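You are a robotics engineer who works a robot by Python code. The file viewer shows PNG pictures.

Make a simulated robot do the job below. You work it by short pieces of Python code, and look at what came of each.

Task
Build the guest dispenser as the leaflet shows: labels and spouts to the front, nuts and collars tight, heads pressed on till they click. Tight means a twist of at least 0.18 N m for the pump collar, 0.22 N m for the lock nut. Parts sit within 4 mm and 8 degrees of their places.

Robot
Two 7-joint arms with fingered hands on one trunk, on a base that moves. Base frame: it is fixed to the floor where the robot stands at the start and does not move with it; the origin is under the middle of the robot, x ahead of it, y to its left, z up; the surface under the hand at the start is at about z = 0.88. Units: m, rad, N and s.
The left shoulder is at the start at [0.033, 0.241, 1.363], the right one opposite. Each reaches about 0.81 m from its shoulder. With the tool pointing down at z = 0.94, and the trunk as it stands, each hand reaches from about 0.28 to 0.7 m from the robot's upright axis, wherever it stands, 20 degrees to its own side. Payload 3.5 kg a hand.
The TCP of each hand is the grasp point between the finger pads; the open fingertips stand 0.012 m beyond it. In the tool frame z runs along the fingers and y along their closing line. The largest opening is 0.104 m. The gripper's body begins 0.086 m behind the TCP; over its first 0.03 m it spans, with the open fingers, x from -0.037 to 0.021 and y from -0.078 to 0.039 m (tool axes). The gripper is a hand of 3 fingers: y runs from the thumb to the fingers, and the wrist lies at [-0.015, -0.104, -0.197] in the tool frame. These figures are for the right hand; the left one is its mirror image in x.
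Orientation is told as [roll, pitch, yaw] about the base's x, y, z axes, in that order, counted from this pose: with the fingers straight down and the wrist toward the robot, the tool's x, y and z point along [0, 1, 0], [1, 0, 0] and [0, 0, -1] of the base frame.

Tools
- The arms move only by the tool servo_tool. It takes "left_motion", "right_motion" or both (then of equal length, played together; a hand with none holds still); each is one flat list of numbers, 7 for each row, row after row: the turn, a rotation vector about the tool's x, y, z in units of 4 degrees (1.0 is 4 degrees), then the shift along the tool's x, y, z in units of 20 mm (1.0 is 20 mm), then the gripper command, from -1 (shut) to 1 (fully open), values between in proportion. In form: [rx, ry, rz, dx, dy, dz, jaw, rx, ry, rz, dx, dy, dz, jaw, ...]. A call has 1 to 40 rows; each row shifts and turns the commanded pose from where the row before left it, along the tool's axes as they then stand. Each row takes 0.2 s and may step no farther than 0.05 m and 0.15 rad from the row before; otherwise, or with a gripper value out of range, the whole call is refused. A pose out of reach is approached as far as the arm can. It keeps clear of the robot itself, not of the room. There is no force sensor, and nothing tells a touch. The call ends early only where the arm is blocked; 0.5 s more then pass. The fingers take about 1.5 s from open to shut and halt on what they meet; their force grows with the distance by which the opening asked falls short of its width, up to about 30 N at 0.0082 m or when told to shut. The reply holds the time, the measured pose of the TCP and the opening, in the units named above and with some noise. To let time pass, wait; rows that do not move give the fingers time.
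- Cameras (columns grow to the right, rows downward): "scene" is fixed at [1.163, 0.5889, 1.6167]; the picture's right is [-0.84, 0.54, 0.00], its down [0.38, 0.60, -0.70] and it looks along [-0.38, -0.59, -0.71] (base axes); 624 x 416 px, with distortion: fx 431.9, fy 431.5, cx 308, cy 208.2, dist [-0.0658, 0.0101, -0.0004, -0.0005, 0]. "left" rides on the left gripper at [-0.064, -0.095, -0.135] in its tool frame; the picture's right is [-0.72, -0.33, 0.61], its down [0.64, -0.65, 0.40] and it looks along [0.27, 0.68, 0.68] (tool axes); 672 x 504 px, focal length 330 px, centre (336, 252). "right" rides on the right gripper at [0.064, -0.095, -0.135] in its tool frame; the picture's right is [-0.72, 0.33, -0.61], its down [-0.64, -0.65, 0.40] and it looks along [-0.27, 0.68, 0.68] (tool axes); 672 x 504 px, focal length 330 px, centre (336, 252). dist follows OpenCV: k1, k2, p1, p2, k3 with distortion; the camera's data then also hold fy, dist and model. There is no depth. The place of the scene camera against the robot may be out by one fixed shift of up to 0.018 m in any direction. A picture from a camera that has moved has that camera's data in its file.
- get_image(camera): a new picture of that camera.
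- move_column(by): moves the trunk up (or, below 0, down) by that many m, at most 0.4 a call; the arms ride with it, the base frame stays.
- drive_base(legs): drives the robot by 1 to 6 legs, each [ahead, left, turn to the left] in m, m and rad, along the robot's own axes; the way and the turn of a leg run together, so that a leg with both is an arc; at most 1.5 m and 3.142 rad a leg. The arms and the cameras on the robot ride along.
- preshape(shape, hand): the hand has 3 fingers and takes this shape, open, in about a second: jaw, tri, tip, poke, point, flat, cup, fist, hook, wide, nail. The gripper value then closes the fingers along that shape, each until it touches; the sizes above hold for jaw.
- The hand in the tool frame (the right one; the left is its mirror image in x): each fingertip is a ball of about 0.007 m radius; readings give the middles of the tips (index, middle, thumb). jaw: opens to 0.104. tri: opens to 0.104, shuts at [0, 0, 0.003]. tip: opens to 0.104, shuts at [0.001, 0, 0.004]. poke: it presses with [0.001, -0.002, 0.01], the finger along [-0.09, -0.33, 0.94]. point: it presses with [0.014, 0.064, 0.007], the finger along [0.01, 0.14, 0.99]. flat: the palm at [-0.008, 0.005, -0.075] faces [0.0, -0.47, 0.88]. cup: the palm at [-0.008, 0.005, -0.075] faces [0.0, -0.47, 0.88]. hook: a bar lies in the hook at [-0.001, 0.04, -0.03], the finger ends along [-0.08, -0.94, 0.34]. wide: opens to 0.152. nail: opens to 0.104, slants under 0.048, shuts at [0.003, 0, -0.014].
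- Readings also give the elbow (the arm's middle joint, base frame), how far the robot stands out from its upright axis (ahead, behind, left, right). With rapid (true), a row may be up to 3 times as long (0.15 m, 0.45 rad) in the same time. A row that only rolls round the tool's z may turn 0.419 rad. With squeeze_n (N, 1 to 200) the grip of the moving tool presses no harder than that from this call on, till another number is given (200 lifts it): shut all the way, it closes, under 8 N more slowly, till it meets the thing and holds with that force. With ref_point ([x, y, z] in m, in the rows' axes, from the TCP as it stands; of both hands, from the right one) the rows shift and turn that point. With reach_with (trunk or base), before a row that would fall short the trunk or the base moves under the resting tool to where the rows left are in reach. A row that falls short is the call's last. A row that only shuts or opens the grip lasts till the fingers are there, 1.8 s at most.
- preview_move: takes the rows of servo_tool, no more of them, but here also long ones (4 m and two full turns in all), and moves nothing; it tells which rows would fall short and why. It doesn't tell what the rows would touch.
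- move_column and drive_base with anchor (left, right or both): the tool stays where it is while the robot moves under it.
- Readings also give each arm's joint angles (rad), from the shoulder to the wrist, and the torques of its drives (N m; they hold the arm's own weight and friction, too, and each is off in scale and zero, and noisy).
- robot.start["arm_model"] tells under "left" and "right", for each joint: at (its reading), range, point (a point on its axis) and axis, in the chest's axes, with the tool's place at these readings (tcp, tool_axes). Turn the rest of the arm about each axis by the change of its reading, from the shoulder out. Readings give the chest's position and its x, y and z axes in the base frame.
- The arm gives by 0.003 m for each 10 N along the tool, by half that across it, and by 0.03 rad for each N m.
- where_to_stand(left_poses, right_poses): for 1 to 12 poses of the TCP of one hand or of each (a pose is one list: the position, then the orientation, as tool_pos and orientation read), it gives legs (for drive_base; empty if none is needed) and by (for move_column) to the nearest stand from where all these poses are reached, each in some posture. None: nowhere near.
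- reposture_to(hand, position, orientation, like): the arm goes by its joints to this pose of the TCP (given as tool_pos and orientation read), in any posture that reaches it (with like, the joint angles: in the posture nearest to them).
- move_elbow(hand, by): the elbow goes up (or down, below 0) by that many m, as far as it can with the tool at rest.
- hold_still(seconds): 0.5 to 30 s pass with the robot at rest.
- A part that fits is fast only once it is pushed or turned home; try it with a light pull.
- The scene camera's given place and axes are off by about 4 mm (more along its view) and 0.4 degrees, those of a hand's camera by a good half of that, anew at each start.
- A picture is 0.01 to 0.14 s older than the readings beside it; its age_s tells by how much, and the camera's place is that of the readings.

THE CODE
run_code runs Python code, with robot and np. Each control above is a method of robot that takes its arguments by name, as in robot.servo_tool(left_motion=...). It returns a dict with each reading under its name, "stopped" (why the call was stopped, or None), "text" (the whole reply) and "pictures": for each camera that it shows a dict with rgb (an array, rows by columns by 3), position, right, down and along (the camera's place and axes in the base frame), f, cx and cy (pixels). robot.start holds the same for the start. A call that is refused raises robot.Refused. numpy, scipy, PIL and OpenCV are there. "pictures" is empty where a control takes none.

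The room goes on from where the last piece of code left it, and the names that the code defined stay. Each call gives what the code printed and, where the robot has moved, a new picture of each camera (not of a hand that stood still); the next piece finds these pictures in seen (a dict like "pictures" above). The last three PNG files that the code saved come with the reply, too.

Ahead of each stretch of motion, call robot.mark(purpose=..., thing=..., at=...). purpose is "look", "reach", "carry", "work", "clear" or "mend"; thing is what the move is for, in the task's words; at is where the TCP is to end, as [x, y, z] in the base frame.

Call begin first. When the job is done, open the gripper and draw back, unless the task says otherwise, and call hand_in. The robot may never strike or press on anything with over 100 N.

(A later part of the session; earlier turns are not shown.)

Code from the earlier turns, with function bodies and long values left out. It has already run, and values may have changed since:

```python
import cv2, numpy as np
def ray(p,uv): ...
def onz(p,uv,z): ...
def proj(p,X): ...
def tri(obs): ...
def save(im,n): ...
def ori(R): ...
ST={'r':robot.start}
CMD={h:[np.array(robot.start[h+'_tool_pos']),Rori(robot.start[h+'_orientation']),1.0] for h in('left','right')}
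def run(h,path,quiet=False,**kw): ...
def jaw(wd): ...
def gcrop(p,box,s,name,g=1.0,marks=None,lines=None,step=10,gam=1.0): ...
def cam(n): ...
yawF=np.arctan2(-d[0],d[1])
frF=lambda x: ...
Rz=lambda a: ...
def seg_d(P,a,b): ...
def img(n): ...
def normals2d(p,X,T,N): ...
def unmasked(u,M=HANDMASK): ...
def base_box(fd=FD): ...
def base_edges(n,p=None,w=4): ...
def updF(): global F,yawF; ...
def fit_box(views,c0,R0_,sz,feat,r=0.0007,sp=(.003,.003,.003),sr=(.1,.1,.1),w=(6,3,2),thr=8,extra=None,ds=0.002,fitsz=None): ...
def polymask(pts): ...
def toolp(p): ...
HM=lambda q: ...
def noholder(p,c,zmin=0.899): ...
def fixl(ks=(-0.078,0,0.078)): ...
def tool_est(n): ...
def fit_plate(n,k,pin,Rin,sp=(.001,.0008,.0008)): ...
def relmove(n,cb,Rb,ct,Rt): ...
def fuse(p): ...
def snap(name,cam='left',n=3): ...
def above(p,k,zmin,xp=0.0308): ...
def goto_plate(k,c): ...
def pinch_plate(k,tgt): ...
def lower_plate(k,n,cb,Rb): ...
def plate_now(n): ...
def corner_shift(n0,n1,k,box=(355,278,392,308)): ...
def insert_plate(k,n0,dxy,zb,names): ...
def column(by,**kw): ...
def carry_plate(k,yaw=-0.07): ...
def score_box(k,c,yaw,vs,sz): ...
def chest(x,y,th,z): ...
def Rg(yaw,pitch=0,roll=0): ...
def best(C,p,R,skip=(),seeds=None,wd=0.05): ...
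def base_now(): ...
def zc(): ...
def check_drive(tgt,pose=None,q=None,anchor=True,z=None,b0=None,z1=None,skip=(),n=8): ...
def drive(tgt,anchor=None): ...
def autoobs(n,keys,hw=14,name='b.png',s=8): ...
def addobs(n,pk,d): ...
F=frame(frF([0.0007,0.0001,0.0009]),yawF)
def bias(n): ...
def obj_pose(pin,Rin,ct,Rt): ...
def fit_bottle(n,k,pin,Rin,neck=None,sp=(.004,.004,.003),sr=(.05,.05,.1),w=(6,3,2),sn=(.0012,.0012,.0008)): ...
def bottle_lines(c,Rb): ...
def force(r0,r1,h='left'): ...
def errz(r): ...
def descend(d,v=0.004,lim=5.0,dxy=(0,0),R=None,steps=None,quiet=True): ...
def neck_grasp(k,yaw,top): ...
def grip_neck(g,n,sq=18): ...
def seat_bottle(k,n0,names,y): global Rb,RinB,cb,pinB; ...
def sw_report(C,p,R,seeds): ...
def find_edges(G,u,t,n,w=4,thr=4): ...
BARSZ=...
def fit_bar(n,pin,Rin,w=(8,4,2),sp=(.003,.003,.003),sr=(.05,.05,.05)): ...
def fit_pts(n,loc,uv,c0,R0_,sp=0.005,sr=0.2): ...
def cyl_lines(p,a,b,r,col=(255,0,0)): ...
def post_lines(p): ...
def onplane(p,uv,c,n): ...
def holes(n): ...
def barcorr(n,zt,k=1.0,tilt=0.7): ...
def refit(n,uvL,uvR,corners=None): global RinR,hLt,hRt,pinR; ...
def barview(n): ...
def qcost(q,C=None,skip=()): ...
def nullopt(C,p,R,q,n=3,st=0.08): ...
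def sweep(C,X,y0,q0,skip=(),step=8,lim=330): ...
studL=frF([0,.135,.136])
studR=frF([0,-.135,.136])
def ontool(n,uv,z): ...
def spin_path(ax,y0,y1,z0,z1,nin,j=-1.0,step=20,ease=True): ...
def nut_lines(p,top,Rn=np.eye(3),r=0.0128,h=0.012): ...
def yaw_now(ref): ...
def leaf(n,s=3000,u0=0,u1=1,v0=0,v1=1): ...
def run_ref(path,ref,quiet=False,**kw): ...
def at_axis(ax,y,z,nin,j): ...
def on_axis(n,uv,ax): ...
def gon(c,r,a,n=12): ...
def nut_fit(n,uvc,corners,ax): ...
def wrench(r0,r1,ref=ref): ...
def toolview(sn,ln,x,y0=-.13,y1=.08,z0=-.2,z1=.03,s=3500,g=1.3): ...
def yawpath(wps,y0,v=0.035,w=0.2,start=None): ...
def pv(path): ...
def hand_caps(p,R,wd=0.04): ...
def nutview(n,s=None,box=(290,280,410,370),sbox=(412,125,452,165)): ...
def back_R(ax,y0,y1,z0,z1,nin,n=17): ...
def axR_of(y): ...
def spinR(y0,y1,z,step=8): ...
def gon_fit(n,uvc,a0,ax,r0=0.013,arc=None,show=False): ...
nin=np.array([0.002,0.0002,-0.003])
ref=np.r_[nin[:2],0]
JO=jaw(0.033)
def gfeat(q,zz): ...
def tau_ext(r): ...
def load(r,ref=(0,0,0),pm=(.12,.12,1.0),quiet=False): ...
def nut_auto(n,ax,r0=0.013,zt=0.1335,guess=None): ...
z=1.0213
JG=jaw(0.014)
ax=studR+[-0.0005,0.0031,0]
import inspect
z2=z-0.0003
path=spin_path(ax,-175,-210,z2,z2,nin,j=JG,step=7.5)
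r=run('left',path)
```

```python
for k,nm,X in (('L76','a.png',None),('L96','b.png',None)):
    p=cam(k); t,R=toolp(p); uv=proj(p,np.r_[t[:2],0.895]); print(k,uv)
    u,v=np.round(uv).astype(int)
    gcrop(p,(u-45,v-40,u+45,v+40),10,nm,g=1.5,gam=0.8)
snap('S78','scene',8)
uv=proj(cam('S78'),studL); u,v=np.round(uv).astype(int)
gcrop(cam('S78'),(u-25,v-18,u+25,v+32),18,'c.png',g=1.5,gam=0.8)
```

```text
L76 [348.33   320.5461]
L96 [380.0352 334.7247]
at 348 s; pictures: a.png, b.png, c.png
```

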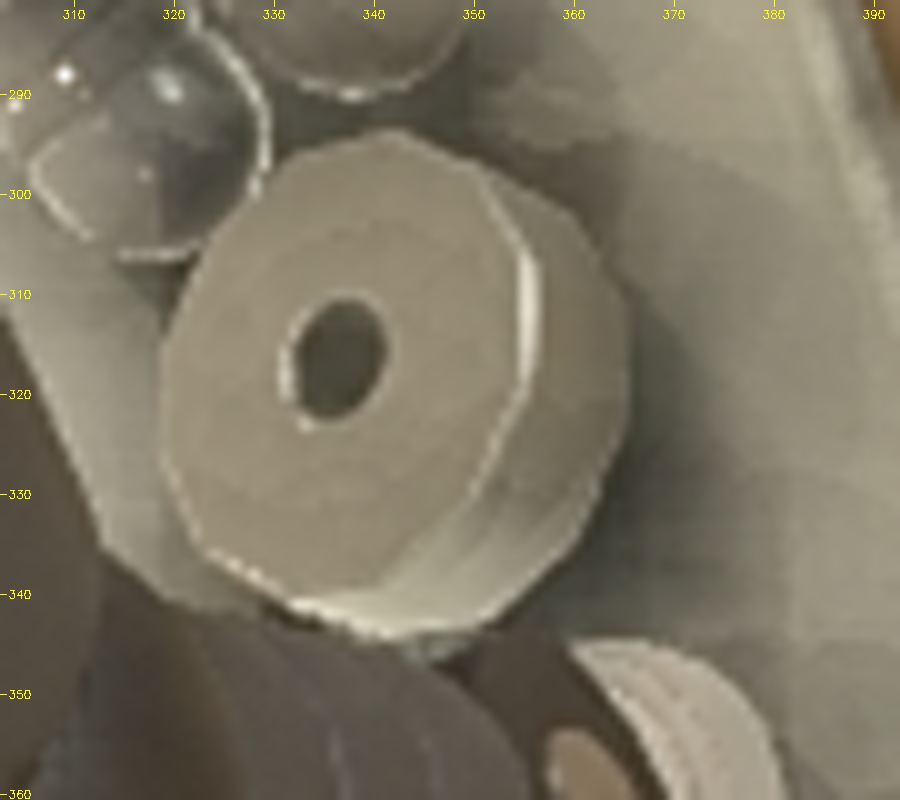

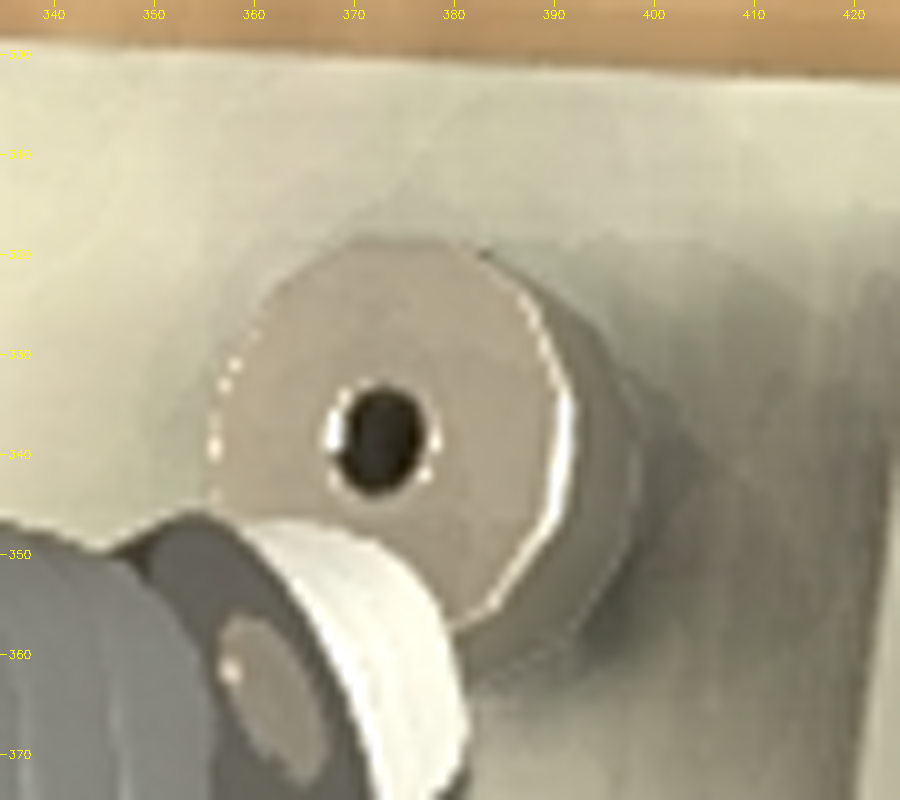

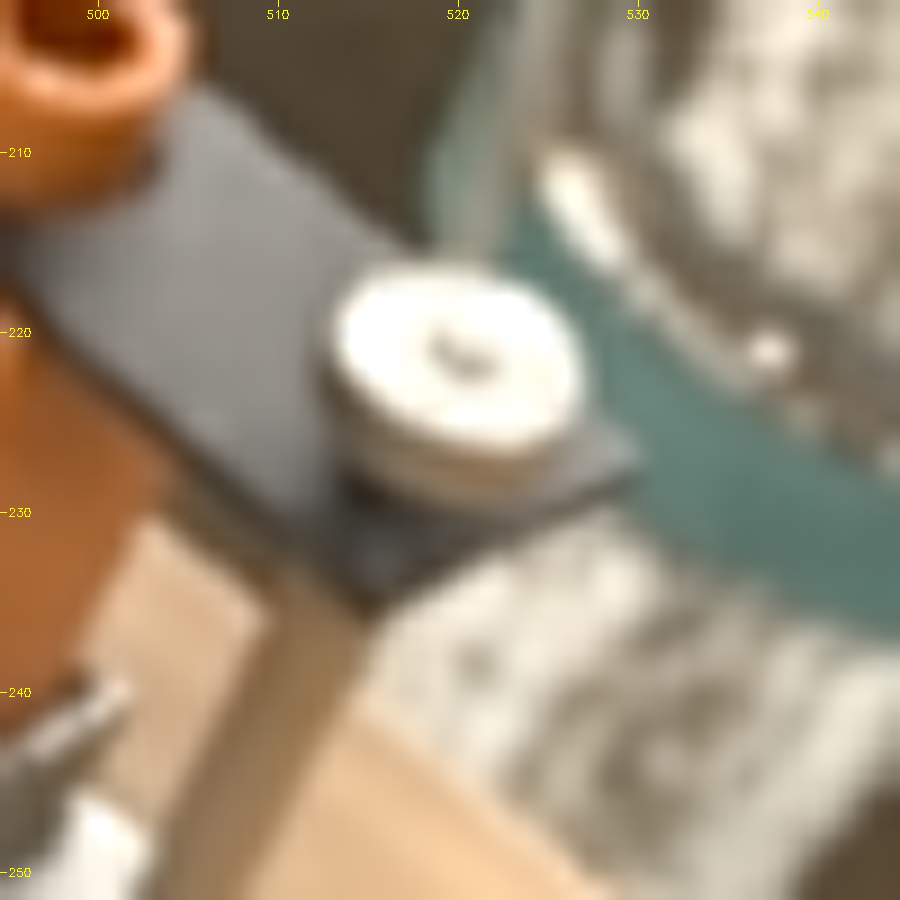

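```python
print(BARSZ)
RF=Rz(yawF); cbar=frF([0,0,0.1165])
def barcorn(side): return [cbar+RF@np.array([sx*BARSZ[0]/2,side*BARSZ[1]/2,0.0025]) for sx in(-1,1)]
def tile(k,X,hw=42,s=6,side=-1,g=1.6):
    p=cam(k); uv=proj(p,X); u,v=np.round(uv).astype(int)
    c=gcrop(p,(u-hw+12,v-hw,u+hw+12,v+hw),s,None,g=g,gam=0.7,marks=barcorn(side))
    cv2.putText(c,k,(30,40),0,0.6,(0,255,255),2); return c
save(np.vstack([np.hstack([tile(k,studR) for k in ks]) for ks in (['L132','L133','L136'],['L134','L137','L138'])]),'a.png')
save(np.vstack([np.hstack([tile(k,studL,side=1) for k in ks]) for ks in (['L89','L90','L91'],['L92','L93','L94'])]),'b.png')
```

```text
(0.041, 0.294, 0.005)
at 348 s; pictures: a.png, b.png
```

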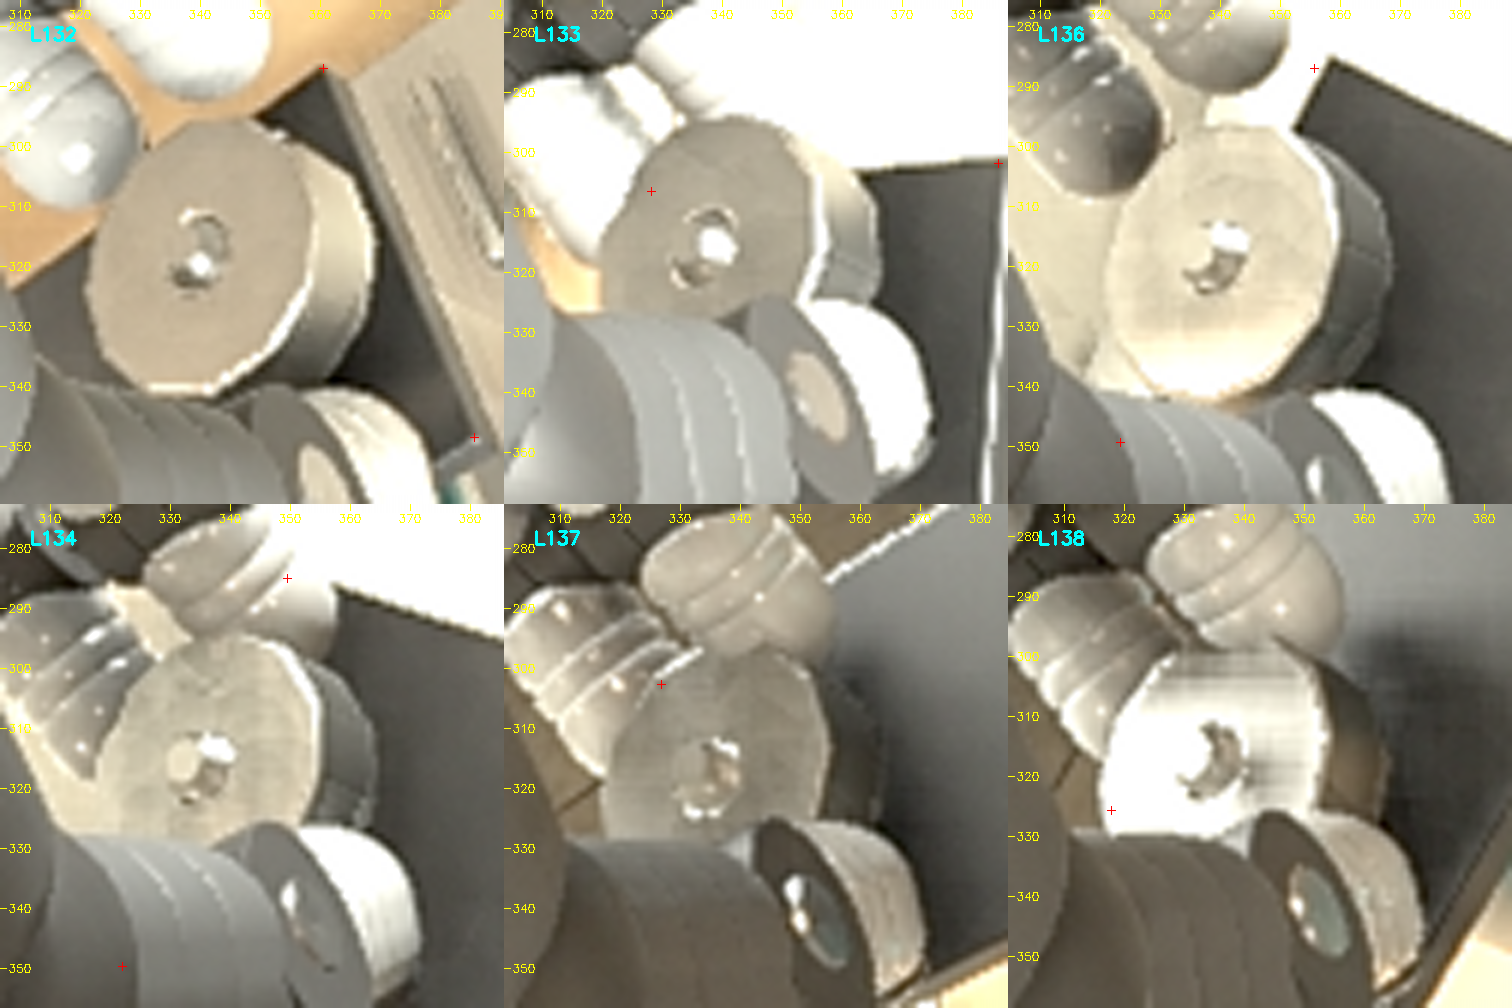

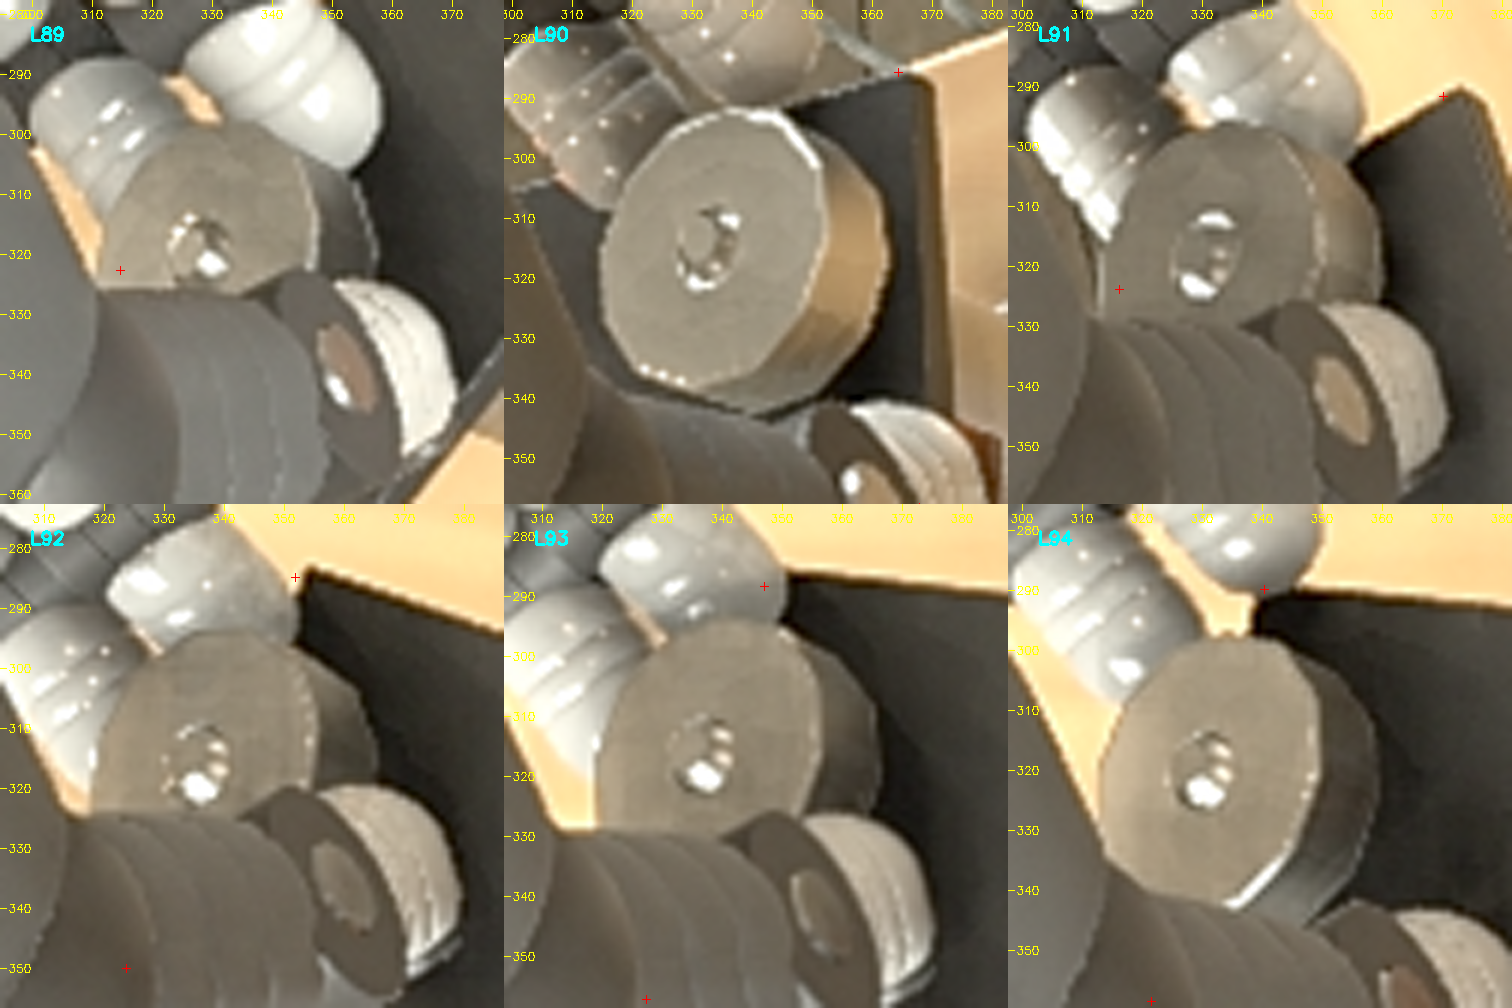

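```python
def nut_h(obs):
    A=[];b=[]
    for k,uvn,uvc,sx,dz in obs:
        p=cam(k); zb=F[0][2]+0.119; P=onz(p,uvn,zb); C=onz(p,uvc,zb); v=ray(p,uvn); hd=RF.T@(v/-v[2]); D=RF.T@(P-C)+[sx*0.0205,0,0]
        D=D-hd*dz*1e-3
        A+=[[1,0,hd[0]],[0,1,hd[1]]]; b+=[D[0],D[1]]
    x,*_=np.linalg.lstsq(np.array(A),np.array(b),rcond=None); print('off mm',np.round(x[:2]*1e3,1),'h',round(x[2]*1e3,2),'res',np.round((np.array(A)@x-b)*1e3,1))
# dz: how much higher the nut stood then than at the last picture (1 mm a turn)
nut_h([('L132',(339.6,317.7),(360.3,287.3),1,0.78),('L133',(336.6,315.6),(385.3,301),-1,0.64),('L136',(339.6,317.8),(358.5,285.0),-1,0.22),('L129',(337.5,316.3),(357,284.3),-1,1.0)])
nut_h([('L90',(332.9,314.1),(365,286),-1,0.35),('L91',(330,317.7),(373.3,290.3),1,0.1),('L92',(335.8,315.7),(354,283),1,0),('L94',(330.1,320.2),(339,290),1,0)])
# nut on the tray: top height by triangulation
for k in ('L75','L76','L77','L96','L97'):
    t,R=toolp(cam(k)); print(k,np.round(t,4))
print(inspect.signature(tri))
a,b=cam('L96'),cam('L76')
for k,nm in (('L75','a.png'),('L97','b.png')):
    p=cam(k); t,R=toolp(p); uv=proj(p,np.r_[t[:2],0.895]); u,v=np.round(uv).astype(int)
    gcrop(p,(u-45,v-40,u+45,v+40),8,nm,g=1.5,gam=0.8)
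```

```text
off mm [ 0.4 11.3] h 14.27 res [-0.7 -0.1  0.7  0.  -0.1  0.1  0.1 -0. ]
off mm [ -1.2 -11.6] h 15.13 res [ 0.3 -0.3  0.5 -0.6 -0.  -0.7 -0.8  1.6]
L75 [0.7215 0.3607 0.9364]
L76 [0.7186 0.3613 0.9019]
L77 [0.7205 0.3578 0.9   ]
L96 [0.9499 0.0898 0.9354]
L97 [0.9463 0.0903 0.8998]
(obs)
at 348 s; pictures: a.png, b.png
```

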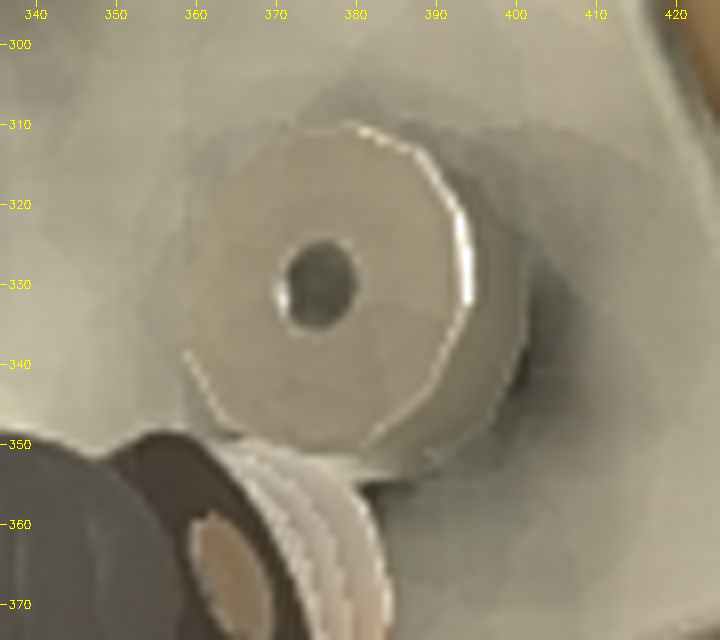

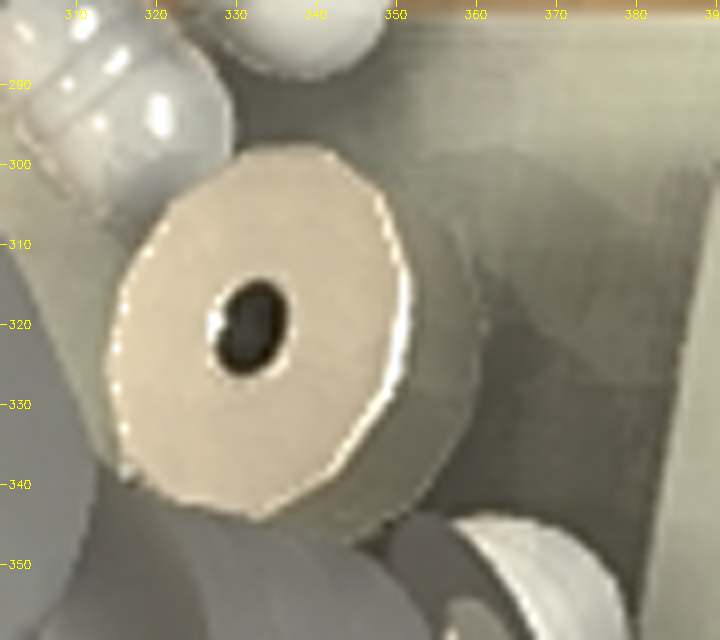

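```python
path=[at_axis(ax,-210,z+0.001,nin,JO)]+spin_path(ax,-210,-124,z+0.0035,z+0.002,nin,j=JO,step=20)+[at_axis(ax,-124,z+0.0003,nin,JO)]
print(pv(path), len(path))
robot.mark(purpose='reach',thing='right lock nut',at=[float(x) for x in path[-1][0]])
r=run('left',path)
load(r,ref)
snap('L139'); nut_auto('L139',studR,zt=0.1325)
```

```text
every row is in reach 8
t 350.3 stop: None | left [0.4978 0.0838 1.0209] [-0.006  0.005 -2.157] w 0.0321 | err mm [ 1.2 -2.7 -0.7] mrad [7. 2. 7.]
   q [-0.375, 1.213, -0.752, 1.871, -0.223, -0.182, 0.997] tau [1.82, 7.21, 2.49, 2.25, -0.11, 0.59, 0.05] el [0.6854, 0.2915, 1.4426] chest [0.1686, 0.2773, 1.5618]
  load F [-0.8 -1.2 -2.5] M [-0.    0.03 -0.07] chi2 0.8 sdMz 0.08
L139 angle 0.5 score 0.9 uv [338.6 316.3] in tool [ 0.0007  0.0011 -0.0004]
at 350 s; pictures: scene, left
```

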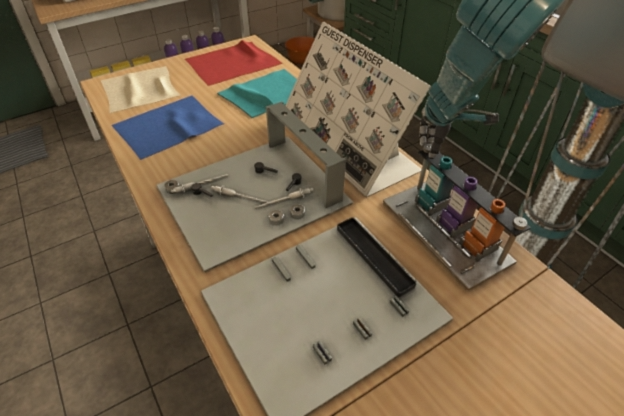

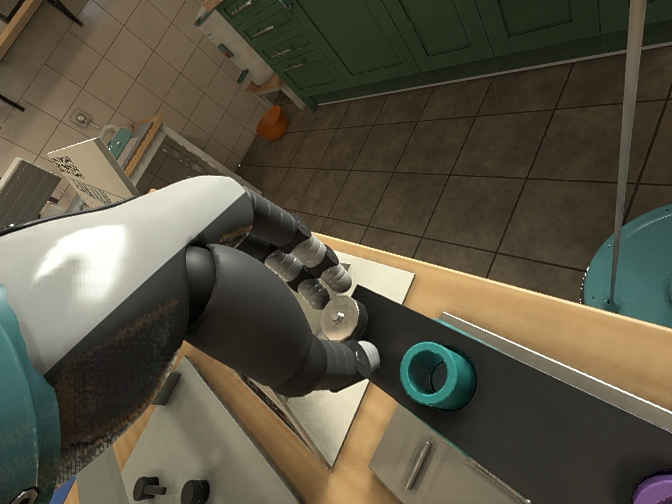

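```python
z2=z+0.0002
path=[at_axis(ax,-124,z2,nin,JG)]+spin_path(ax,-124,-175,z2,z2,nin,j=JG,step=7.5)
print(pv(path))
robot.mark(purpose='work',thing='right lock nut',at=[float(x) for x in path[-1][0]])
r=run('left',path)
def twist(r,n,a,zt=0.1325):
    load(r,ref)
    print(r['left_fingertips'], 'lag mrad', round(((r['left_orientation'][2]-ori(CMD['left'][1])[2]+np.pi)%(2*np.pi)-np.pi)*1e3,1))
    snap(n); nut_auto(n,a,zt=zt)
twist(r,'L140',studR)
```

```text
every row is in reach
t 353.2 stop: None | left [0.4994 0.0858 1.0205] [-0.001  0.006 -3.05 ] w 0.0186 | err mm [ 1.3 -1.5 -1. ] mrad [ 2. -6.  4.]
   q [0.899, 1.213, -2.087, 1.658, -0.531, 0.342, 0.951] tau [4.85, 3.98, 1.68, 2.29, 0.16, 1.23, 0.14] el [0.6823, 0.173, 1.4713] chest [0.1689, 0.2777, 1.5618]
  load F [-1.9  1.9  0.7] M [ 0.06 -0.   -0.1 ] chi2 2.6 sdMz 0.07
[[-0.0068, 0.0132, 0.0028], [0.0111, 0.0157, 0.0029], [-0.0012, -0.0157, 0.0013]] lag mrad 4.3
L140 angle 15.7 score 1.09 uv [335.9 320.6] in tool [ 0.0034  0.0002 -0.0001]
at 353 s; pictures: scene, left
```

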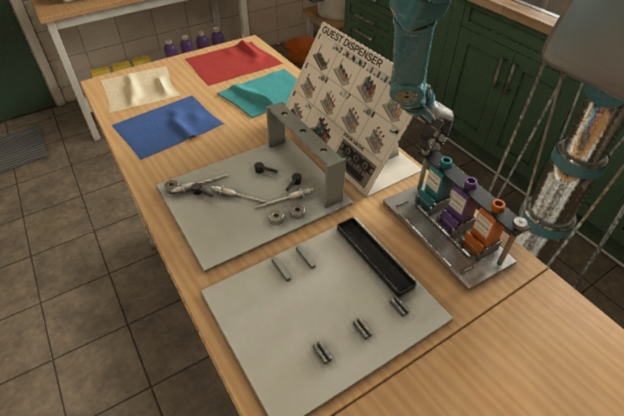

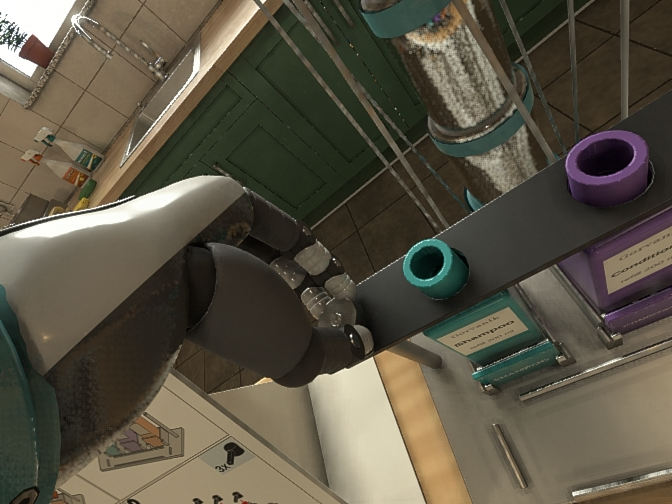

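```python
path=spin_path(ax,-175,-210,z2,z2,nin,j=JG,step=7.5)
print(pv(path))
robot.mark(purpose='work',thing='right lock nut',at=[float(x) for x in path[-1][0]])
r=run('left',path)
twist(r,'L141',studR)
gcrop(cam('L141'),(295,280,385,360),10,'a.png')
```

```text
every row is in reach
t 354.9 stop: None | left [0.5011 0.0859 1.023 ] [-0.004 -0.001  2.624] w 0.0191 | err mm [ 1.8 -1.   1.5] mrad [ 4. -1.  6.]
   q [1.038, 1.068, -2.164, 1.548, -0.885, 0.689, 0.899] tau [8.41, 2.21, 3.63, 1.88, 0.6, 0.71, -0.04] el [0.6635, 0.1315, 1.4693] chest [0.1688, 0.2779, 1.5616]
  load F [-2.4 -1.   2.8] M [ 0.03 -0.01 -0.15] chi2 1.5 sdMz 0.07
[[-0.0066, 0.0124, 0.0025], [0.0111, 0.0157, 0.0029], [-0.0034, -0.0153, 0.0018]] lag mrad 6.0
L141 angle 2.7 score 1.14 uv [334.1 321.7] in tool [0.0052 0.0011 0.001 ]
at 355 s; pictures: scene, left, a.png
```

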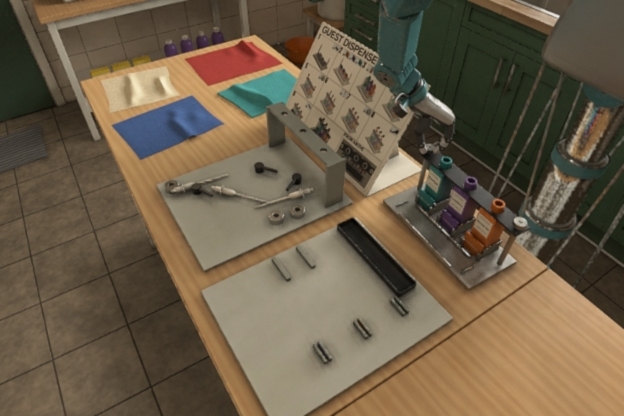

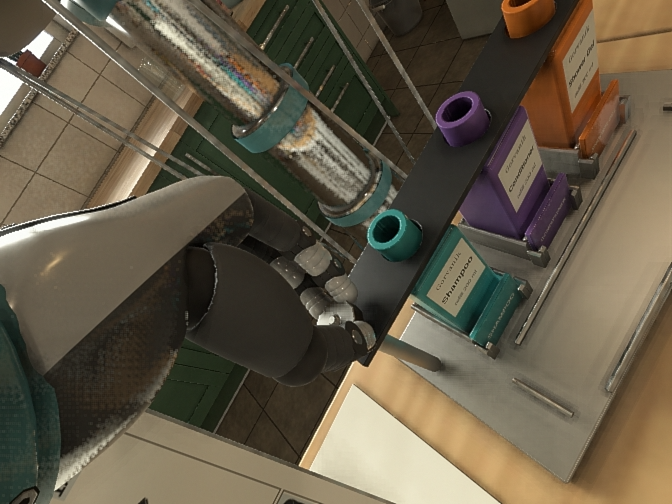

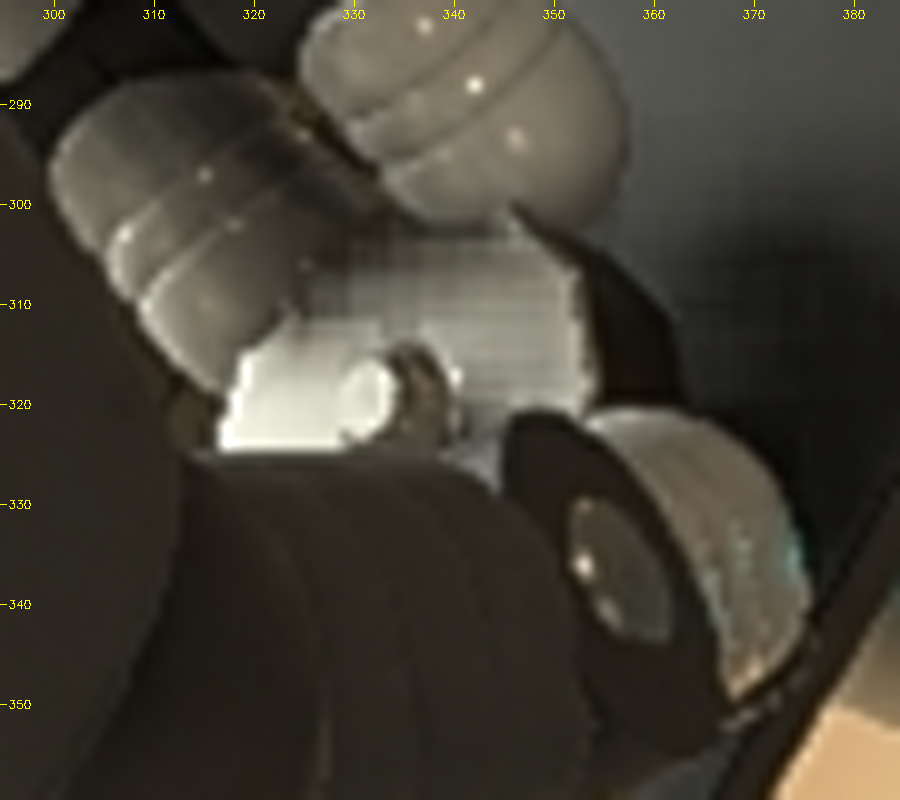

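```python
z3=1.0200
path=[at_axis(ax,-210,z+0.001,nin,JO)]+spin_path(ax,-210,-128,z+0.0035,z+0.002,nin,j=JO,step=20)+[at_axis(ax,-128,z3+0.0005,nin,JO)]
print(pv(path), len(path))
robot.mark(purpose='reach',thing='right lock nut',at=[float(x) for x in path[-1][0]])
r=run('left',path)
twist(r,'L142',studR)
```

```text
every row is in reach 8
t 358.0 stop: None | left [0.4974 0.0852 1.0215] [-0.001  0.007 -2.229] w 0.0338 | err mm [ 0.8 -1.5  1. ] mrad [ 6. -4.  5.]
   q [-0.325, 1.225, -0.803, 1.854, -0.126, -0.14, 0.86] tau [1.06, 7.33, 2.78, 2.26, -0.08, 0.62, 0.07] el [0.6806, 0.2868, 1.4382] chest [0.1673, 0.2782, 1.5616]
  load F [-0.6 -0.6 -1.4] M [-0.02  0.02 -0.03] chi2 2.7 sdMz 0.08
[[-0.0063, 0.0224, 0.0039], [0.0108, 0.0229, 0.0038], [0.0011, -0.0251, 0.0023]] lag mrad 5.0
L142 angle 1.3 score 0.68 uv [335.5 316.1] in tool [ 0.0025  0.0026 -0.0002]
at 358 s; pictures: scene, left
```

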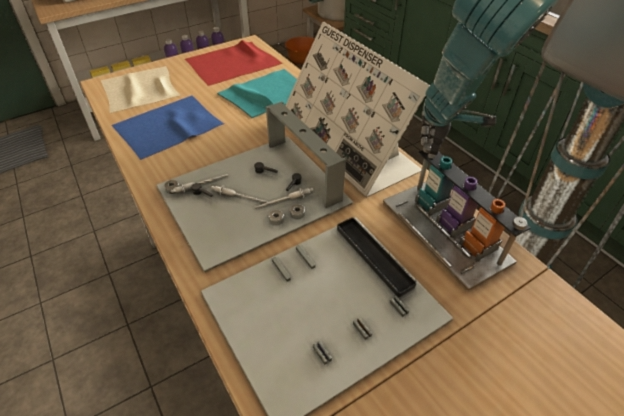

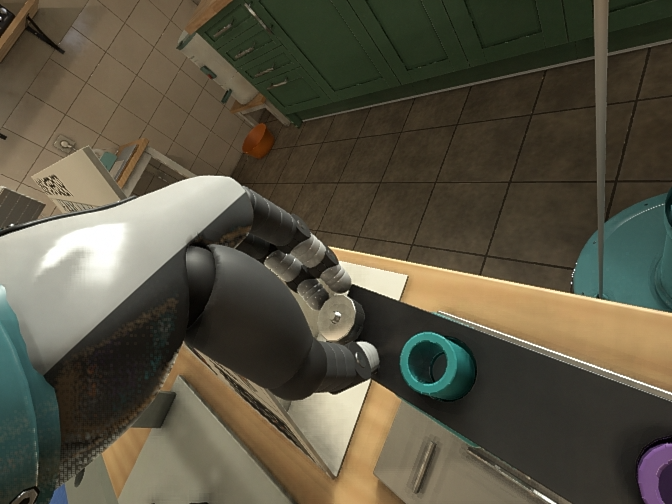

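```python
ax2=ax+[-0.0007,-0.0011,0]
path=[at_axis(ax2,-128,z3,nin,JO),at_axis(ax2,-128,z3,nin,JG)]+spin_path(ax2,-128,-163,z3,z3,nin,j=JG,step=7)
print(pv(path))
robot.mark(purpose='work',thing='right lock nut',at=[float(x) for x in path[-1][0]])
r=run('left',path)
twist(r,'L143',studR)
gcrop(cam('L143'),(295,280,385,360),10,'a.png',g=1.6,gam=0.8)
```

```text
every row is in reach
t 360.7 stop: None | left [0.497  0.0864 1.0206] [ 0.001  0.002 -2.836] w 0.0181 | err mm [-0.   0.3  0.6] mrad [-0. -2.  9.]
   q [0.789, 1.251, -2.005, 1.703, -0.26, 0.211, 0.813] tau [7.11, 4.96, 4.48, 0.94, 0.04, 0.22, -0.1] el [0.6843, 0.1889, 1.4689] chest [0.1675, 0.2781, 1.5624]
  load F [-0.7 -4.5 -0.8] M [ 0.03  0.02 -0.11] chi2 1.0 sdMz 0.08
[[-0.0072, 0.0118, 0.003], [0.0111, 0.0157, 0.003], [-0.0048, -0.0135, 0.0012]] lag mrad 8.9
L143 angle 28.5 score 1.43 uv [333.3 324.7] in tool [ 0.0054 -0.0013 -0.0008]
at 361 s; pictures: scene, left, a.png
```

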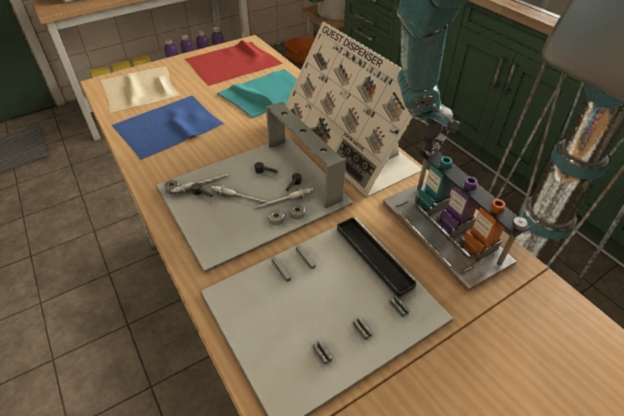

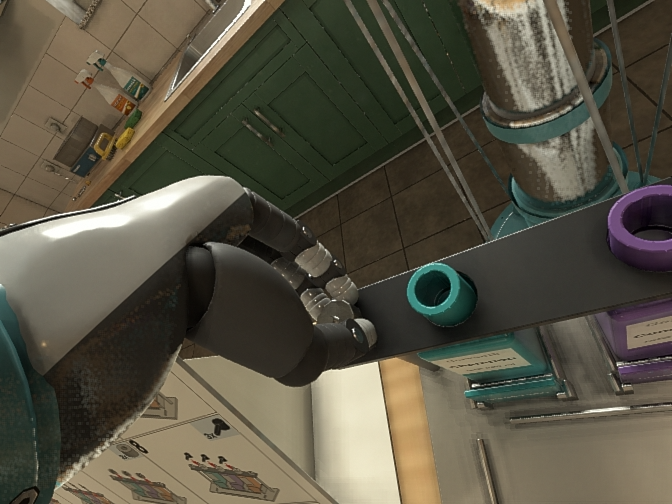

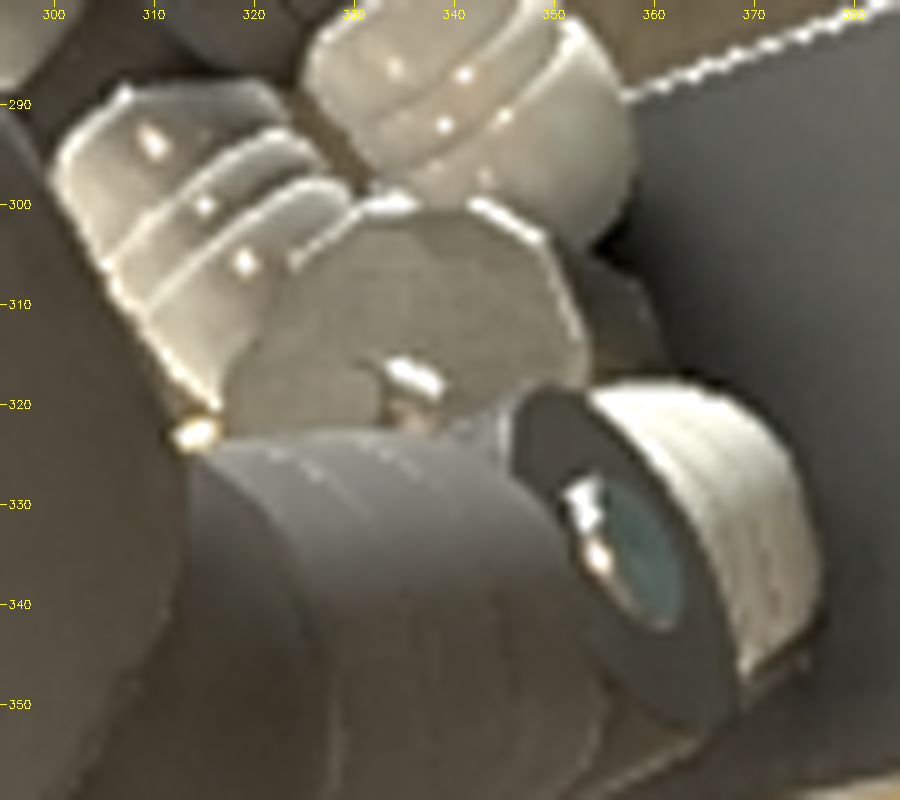

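```python
nin2=np.array([-0.0005,0.0002,-0.003]); z3=1.0205
path=[at_axis(ax2,-163,z3+0.001,nin,JO)]+spin_path(ax2,-163,-135,z+0.003,z+0.002,nin2,j=JO,step=14)+[at_axis(ax2,-135,z3,nin2,JO)]
print(pv(path), len(path))
robot.mark(purpose='reach',thing='right lock nut',at=[float(x) for x in path[-1][0]])
r=run('left',path,rapid=True)
twist(r,'L144',studR)
gcrop(cam('L144'),(295,280,385,360),10,'a.png',g=1.2,gam=0.8)
```

```text
every row is in reach 4
t 362.3 stop: None | left [0.4986 0.0824 1.0206] [-0.002  0.001 -2.352] w 0.031 | err mm [ 0.7 -1.5  0.1] mrad [2. 1. 4.]
   q [-0.136, 1.269, -1.004, 1.819, 0.037, -0.056, 0.675] tau [1.8, 7.98, 2.76, 1.88, -0.03, 0.69, 0.11] el [0.689, 0.2686, 1.4494] chest [0.1671, 0.2756, 1.5622]
  load F [-0.5 -0.5 -1.4] M [-0.01  0.05 -0.  ] chi2 2.9 sdMz 0.08
[[-0.0065, 0.0228, 0.0037], [0.0115, 0.0226, 0.0042], [0.0, -0.024, 0.0024]] lag mrad 4.2
L144 angle 29.4 score 0.86 uv [340.1 316.4] in tool [0.0002 0.0008 0.0002]
at 362 s; pictures: scene, left, a.png
```

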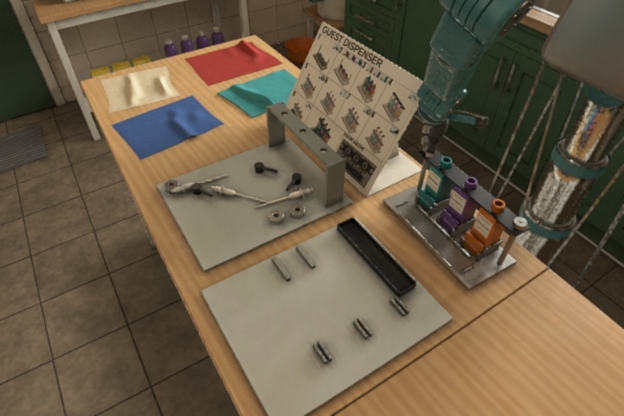

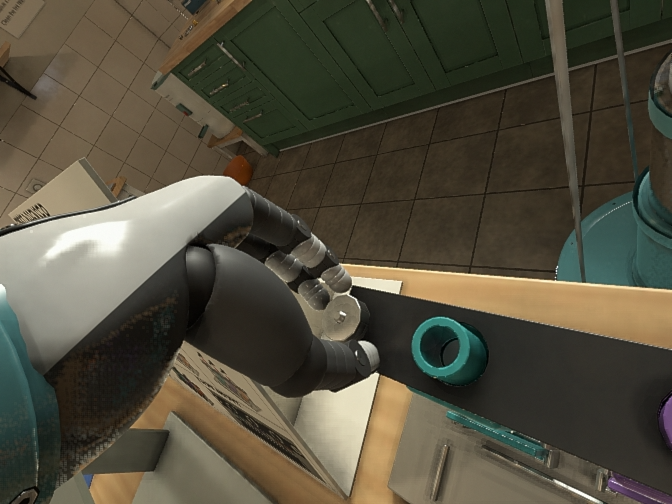

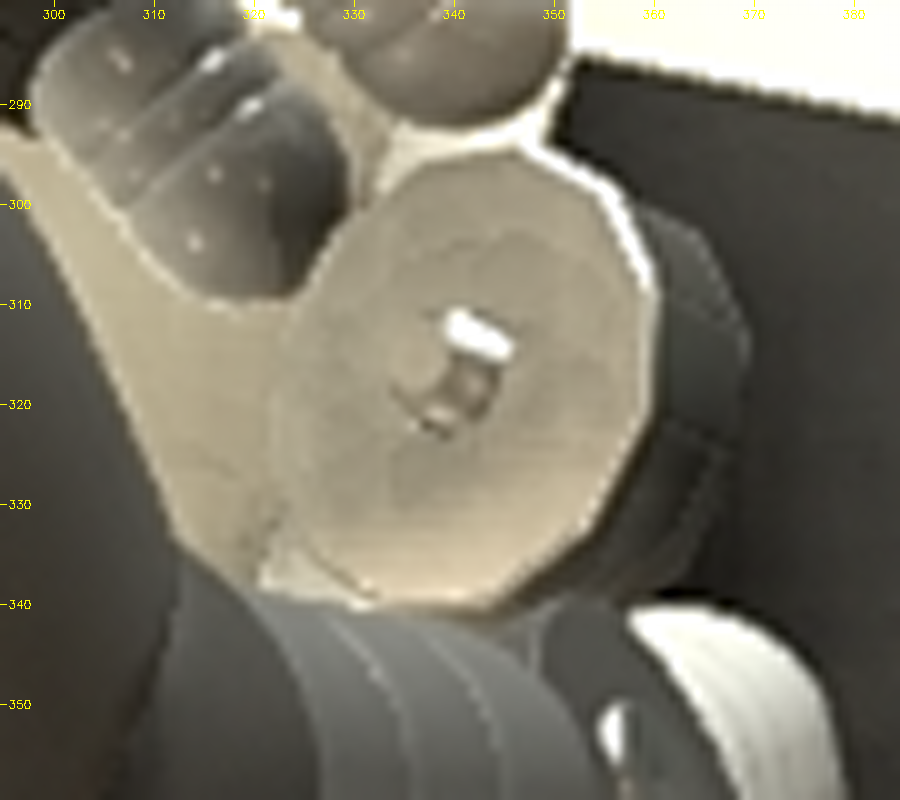

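```python
path=[at_axis(ax2,-135,z3,nin2,JG)]+spin_path(ax2,-135,-153,z3,z3,nin2,j=JG,step=6)
print(pv(path))
robot.mark(purpose='work',thing='right lock nut',at=[float(x) for x in path[-1][0]])
r=run('left',path)
twist(r,'L145',studR)
gcrop(cam('L145'),(295,280,385,360),10,'a.png',g=1.6,gam=0.8)
```

```text
every row is in reach
t 364.4 stop: None | left [0.4976 0.0831 1.0204] [ 0.004  0.004 -2.657] w 0.0177 | err mm [-0.2 -0.7 -0.1] mrad [-2. -5. 13.]
   q [0.586, 1.286, -1.792, 1.744, -0.047, 0.113, 0.682] tau [5.27, 6.06, 3.67, 1.64, -0.03, 0.81, -0.03] el [0.6919, 0.2102, 1.4648] chest [0.1669, 0.2774, 1.5622]
  load F [-1.3 -2.5 -0.5] M [ 0.02  0.05 -0.12] chi2 1.7 sdMz 0.08
[[-0.0054, 0.0139, 0.0036], [0.0107, 0.0139, 0.0032], [-0.0031, -0.0167, 0.0031]] lag mrad 13.4
L145 angle 27.2 score 1.17 uv [338.6 318. ] in tool [ 0.0011  0.0002 -0.0004]
at 364 s; pictures: scene, left, a.png
```

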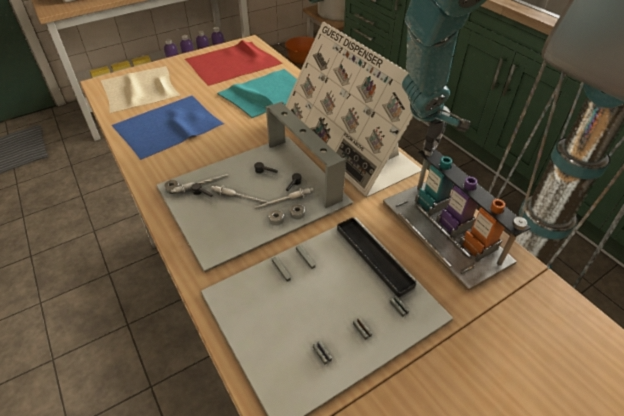

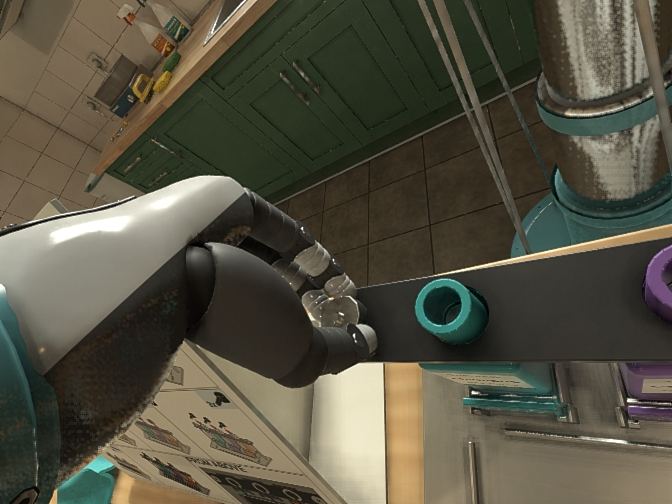

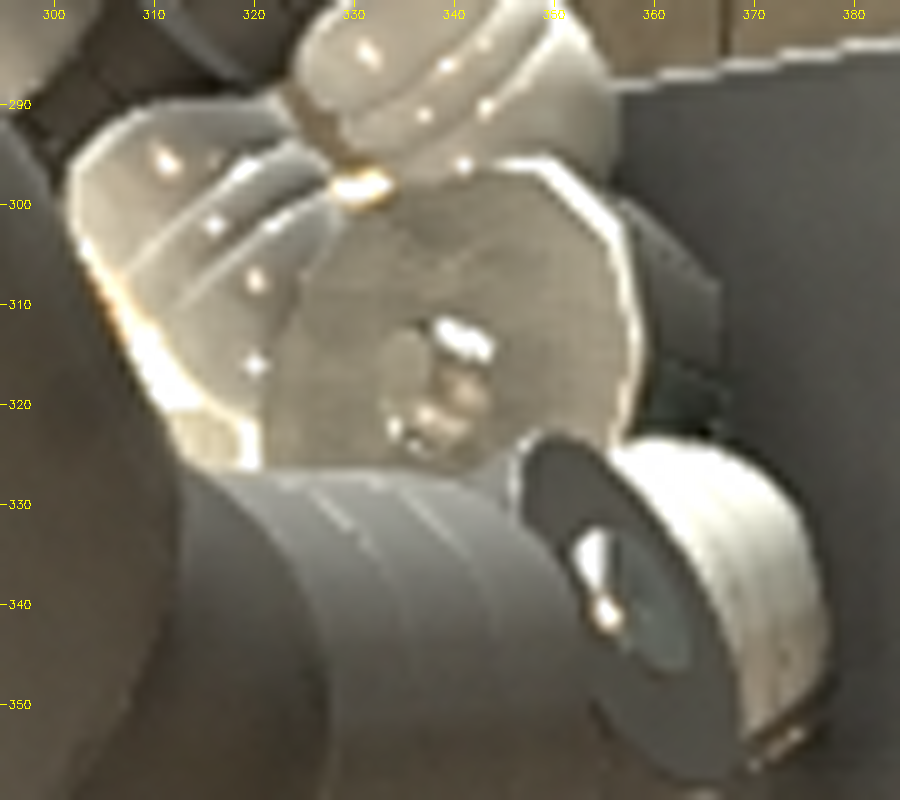

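```python
nin3=np.array([-0.003,0.0002,-0.003]); JT=jaw(0.008)
path=[at_axis(ax2,-153-14*s,z3,nin2+(nin3-nin2)*s,JT) for s in(0.33,0.67,1.0)]
print(pv(path))
robot.mark(purpose='work',thing='right lock nut',at=[float(x) for x in path[-1][0]])
r=run('left',path,squeeze_n=30)
twist(r,'L146',studR)
gcrop(cam('L146'),(295,280,385,360),10,'a.png',g=1.6,gam=0.8)
```

```text
every row is in reach
t 365.5 stop: None | left [0.4977 0.0884 1.02  ] [-0.009  0.002 -2.904] w 0.0132 | err mm [-0.6  7.1 -0.5] mrad [ 9.  0. 11.]
   q [0.899, 1.223, -2.129, 1.681, -0.253, 0.257, 0.792] tau [12.6, 3.64, 8.57, -0.46, 0.25, -1.23, -0.33] el [0.6857, 0.1799, 1.4716] chest [0.1661, 0.2793, 1.5622]
  load F [ -0.8 -13.8  -2.7] M [-0.   -0.05 -0.01] chi2 2.9 sdMz 0.08
[[-0.0055, 0.0093, 0.002], [0.0127, 0.0158, 0.0039], [-0.0029, -0.0126, 0.0026]] lag mrad 10.7
L146 angle 25.0 score 1.15 uv [330.3 322.1] in tool [ 0.0065  0.0012 -0.0008]
at 366 s; pictures: scene, left, a.png
```

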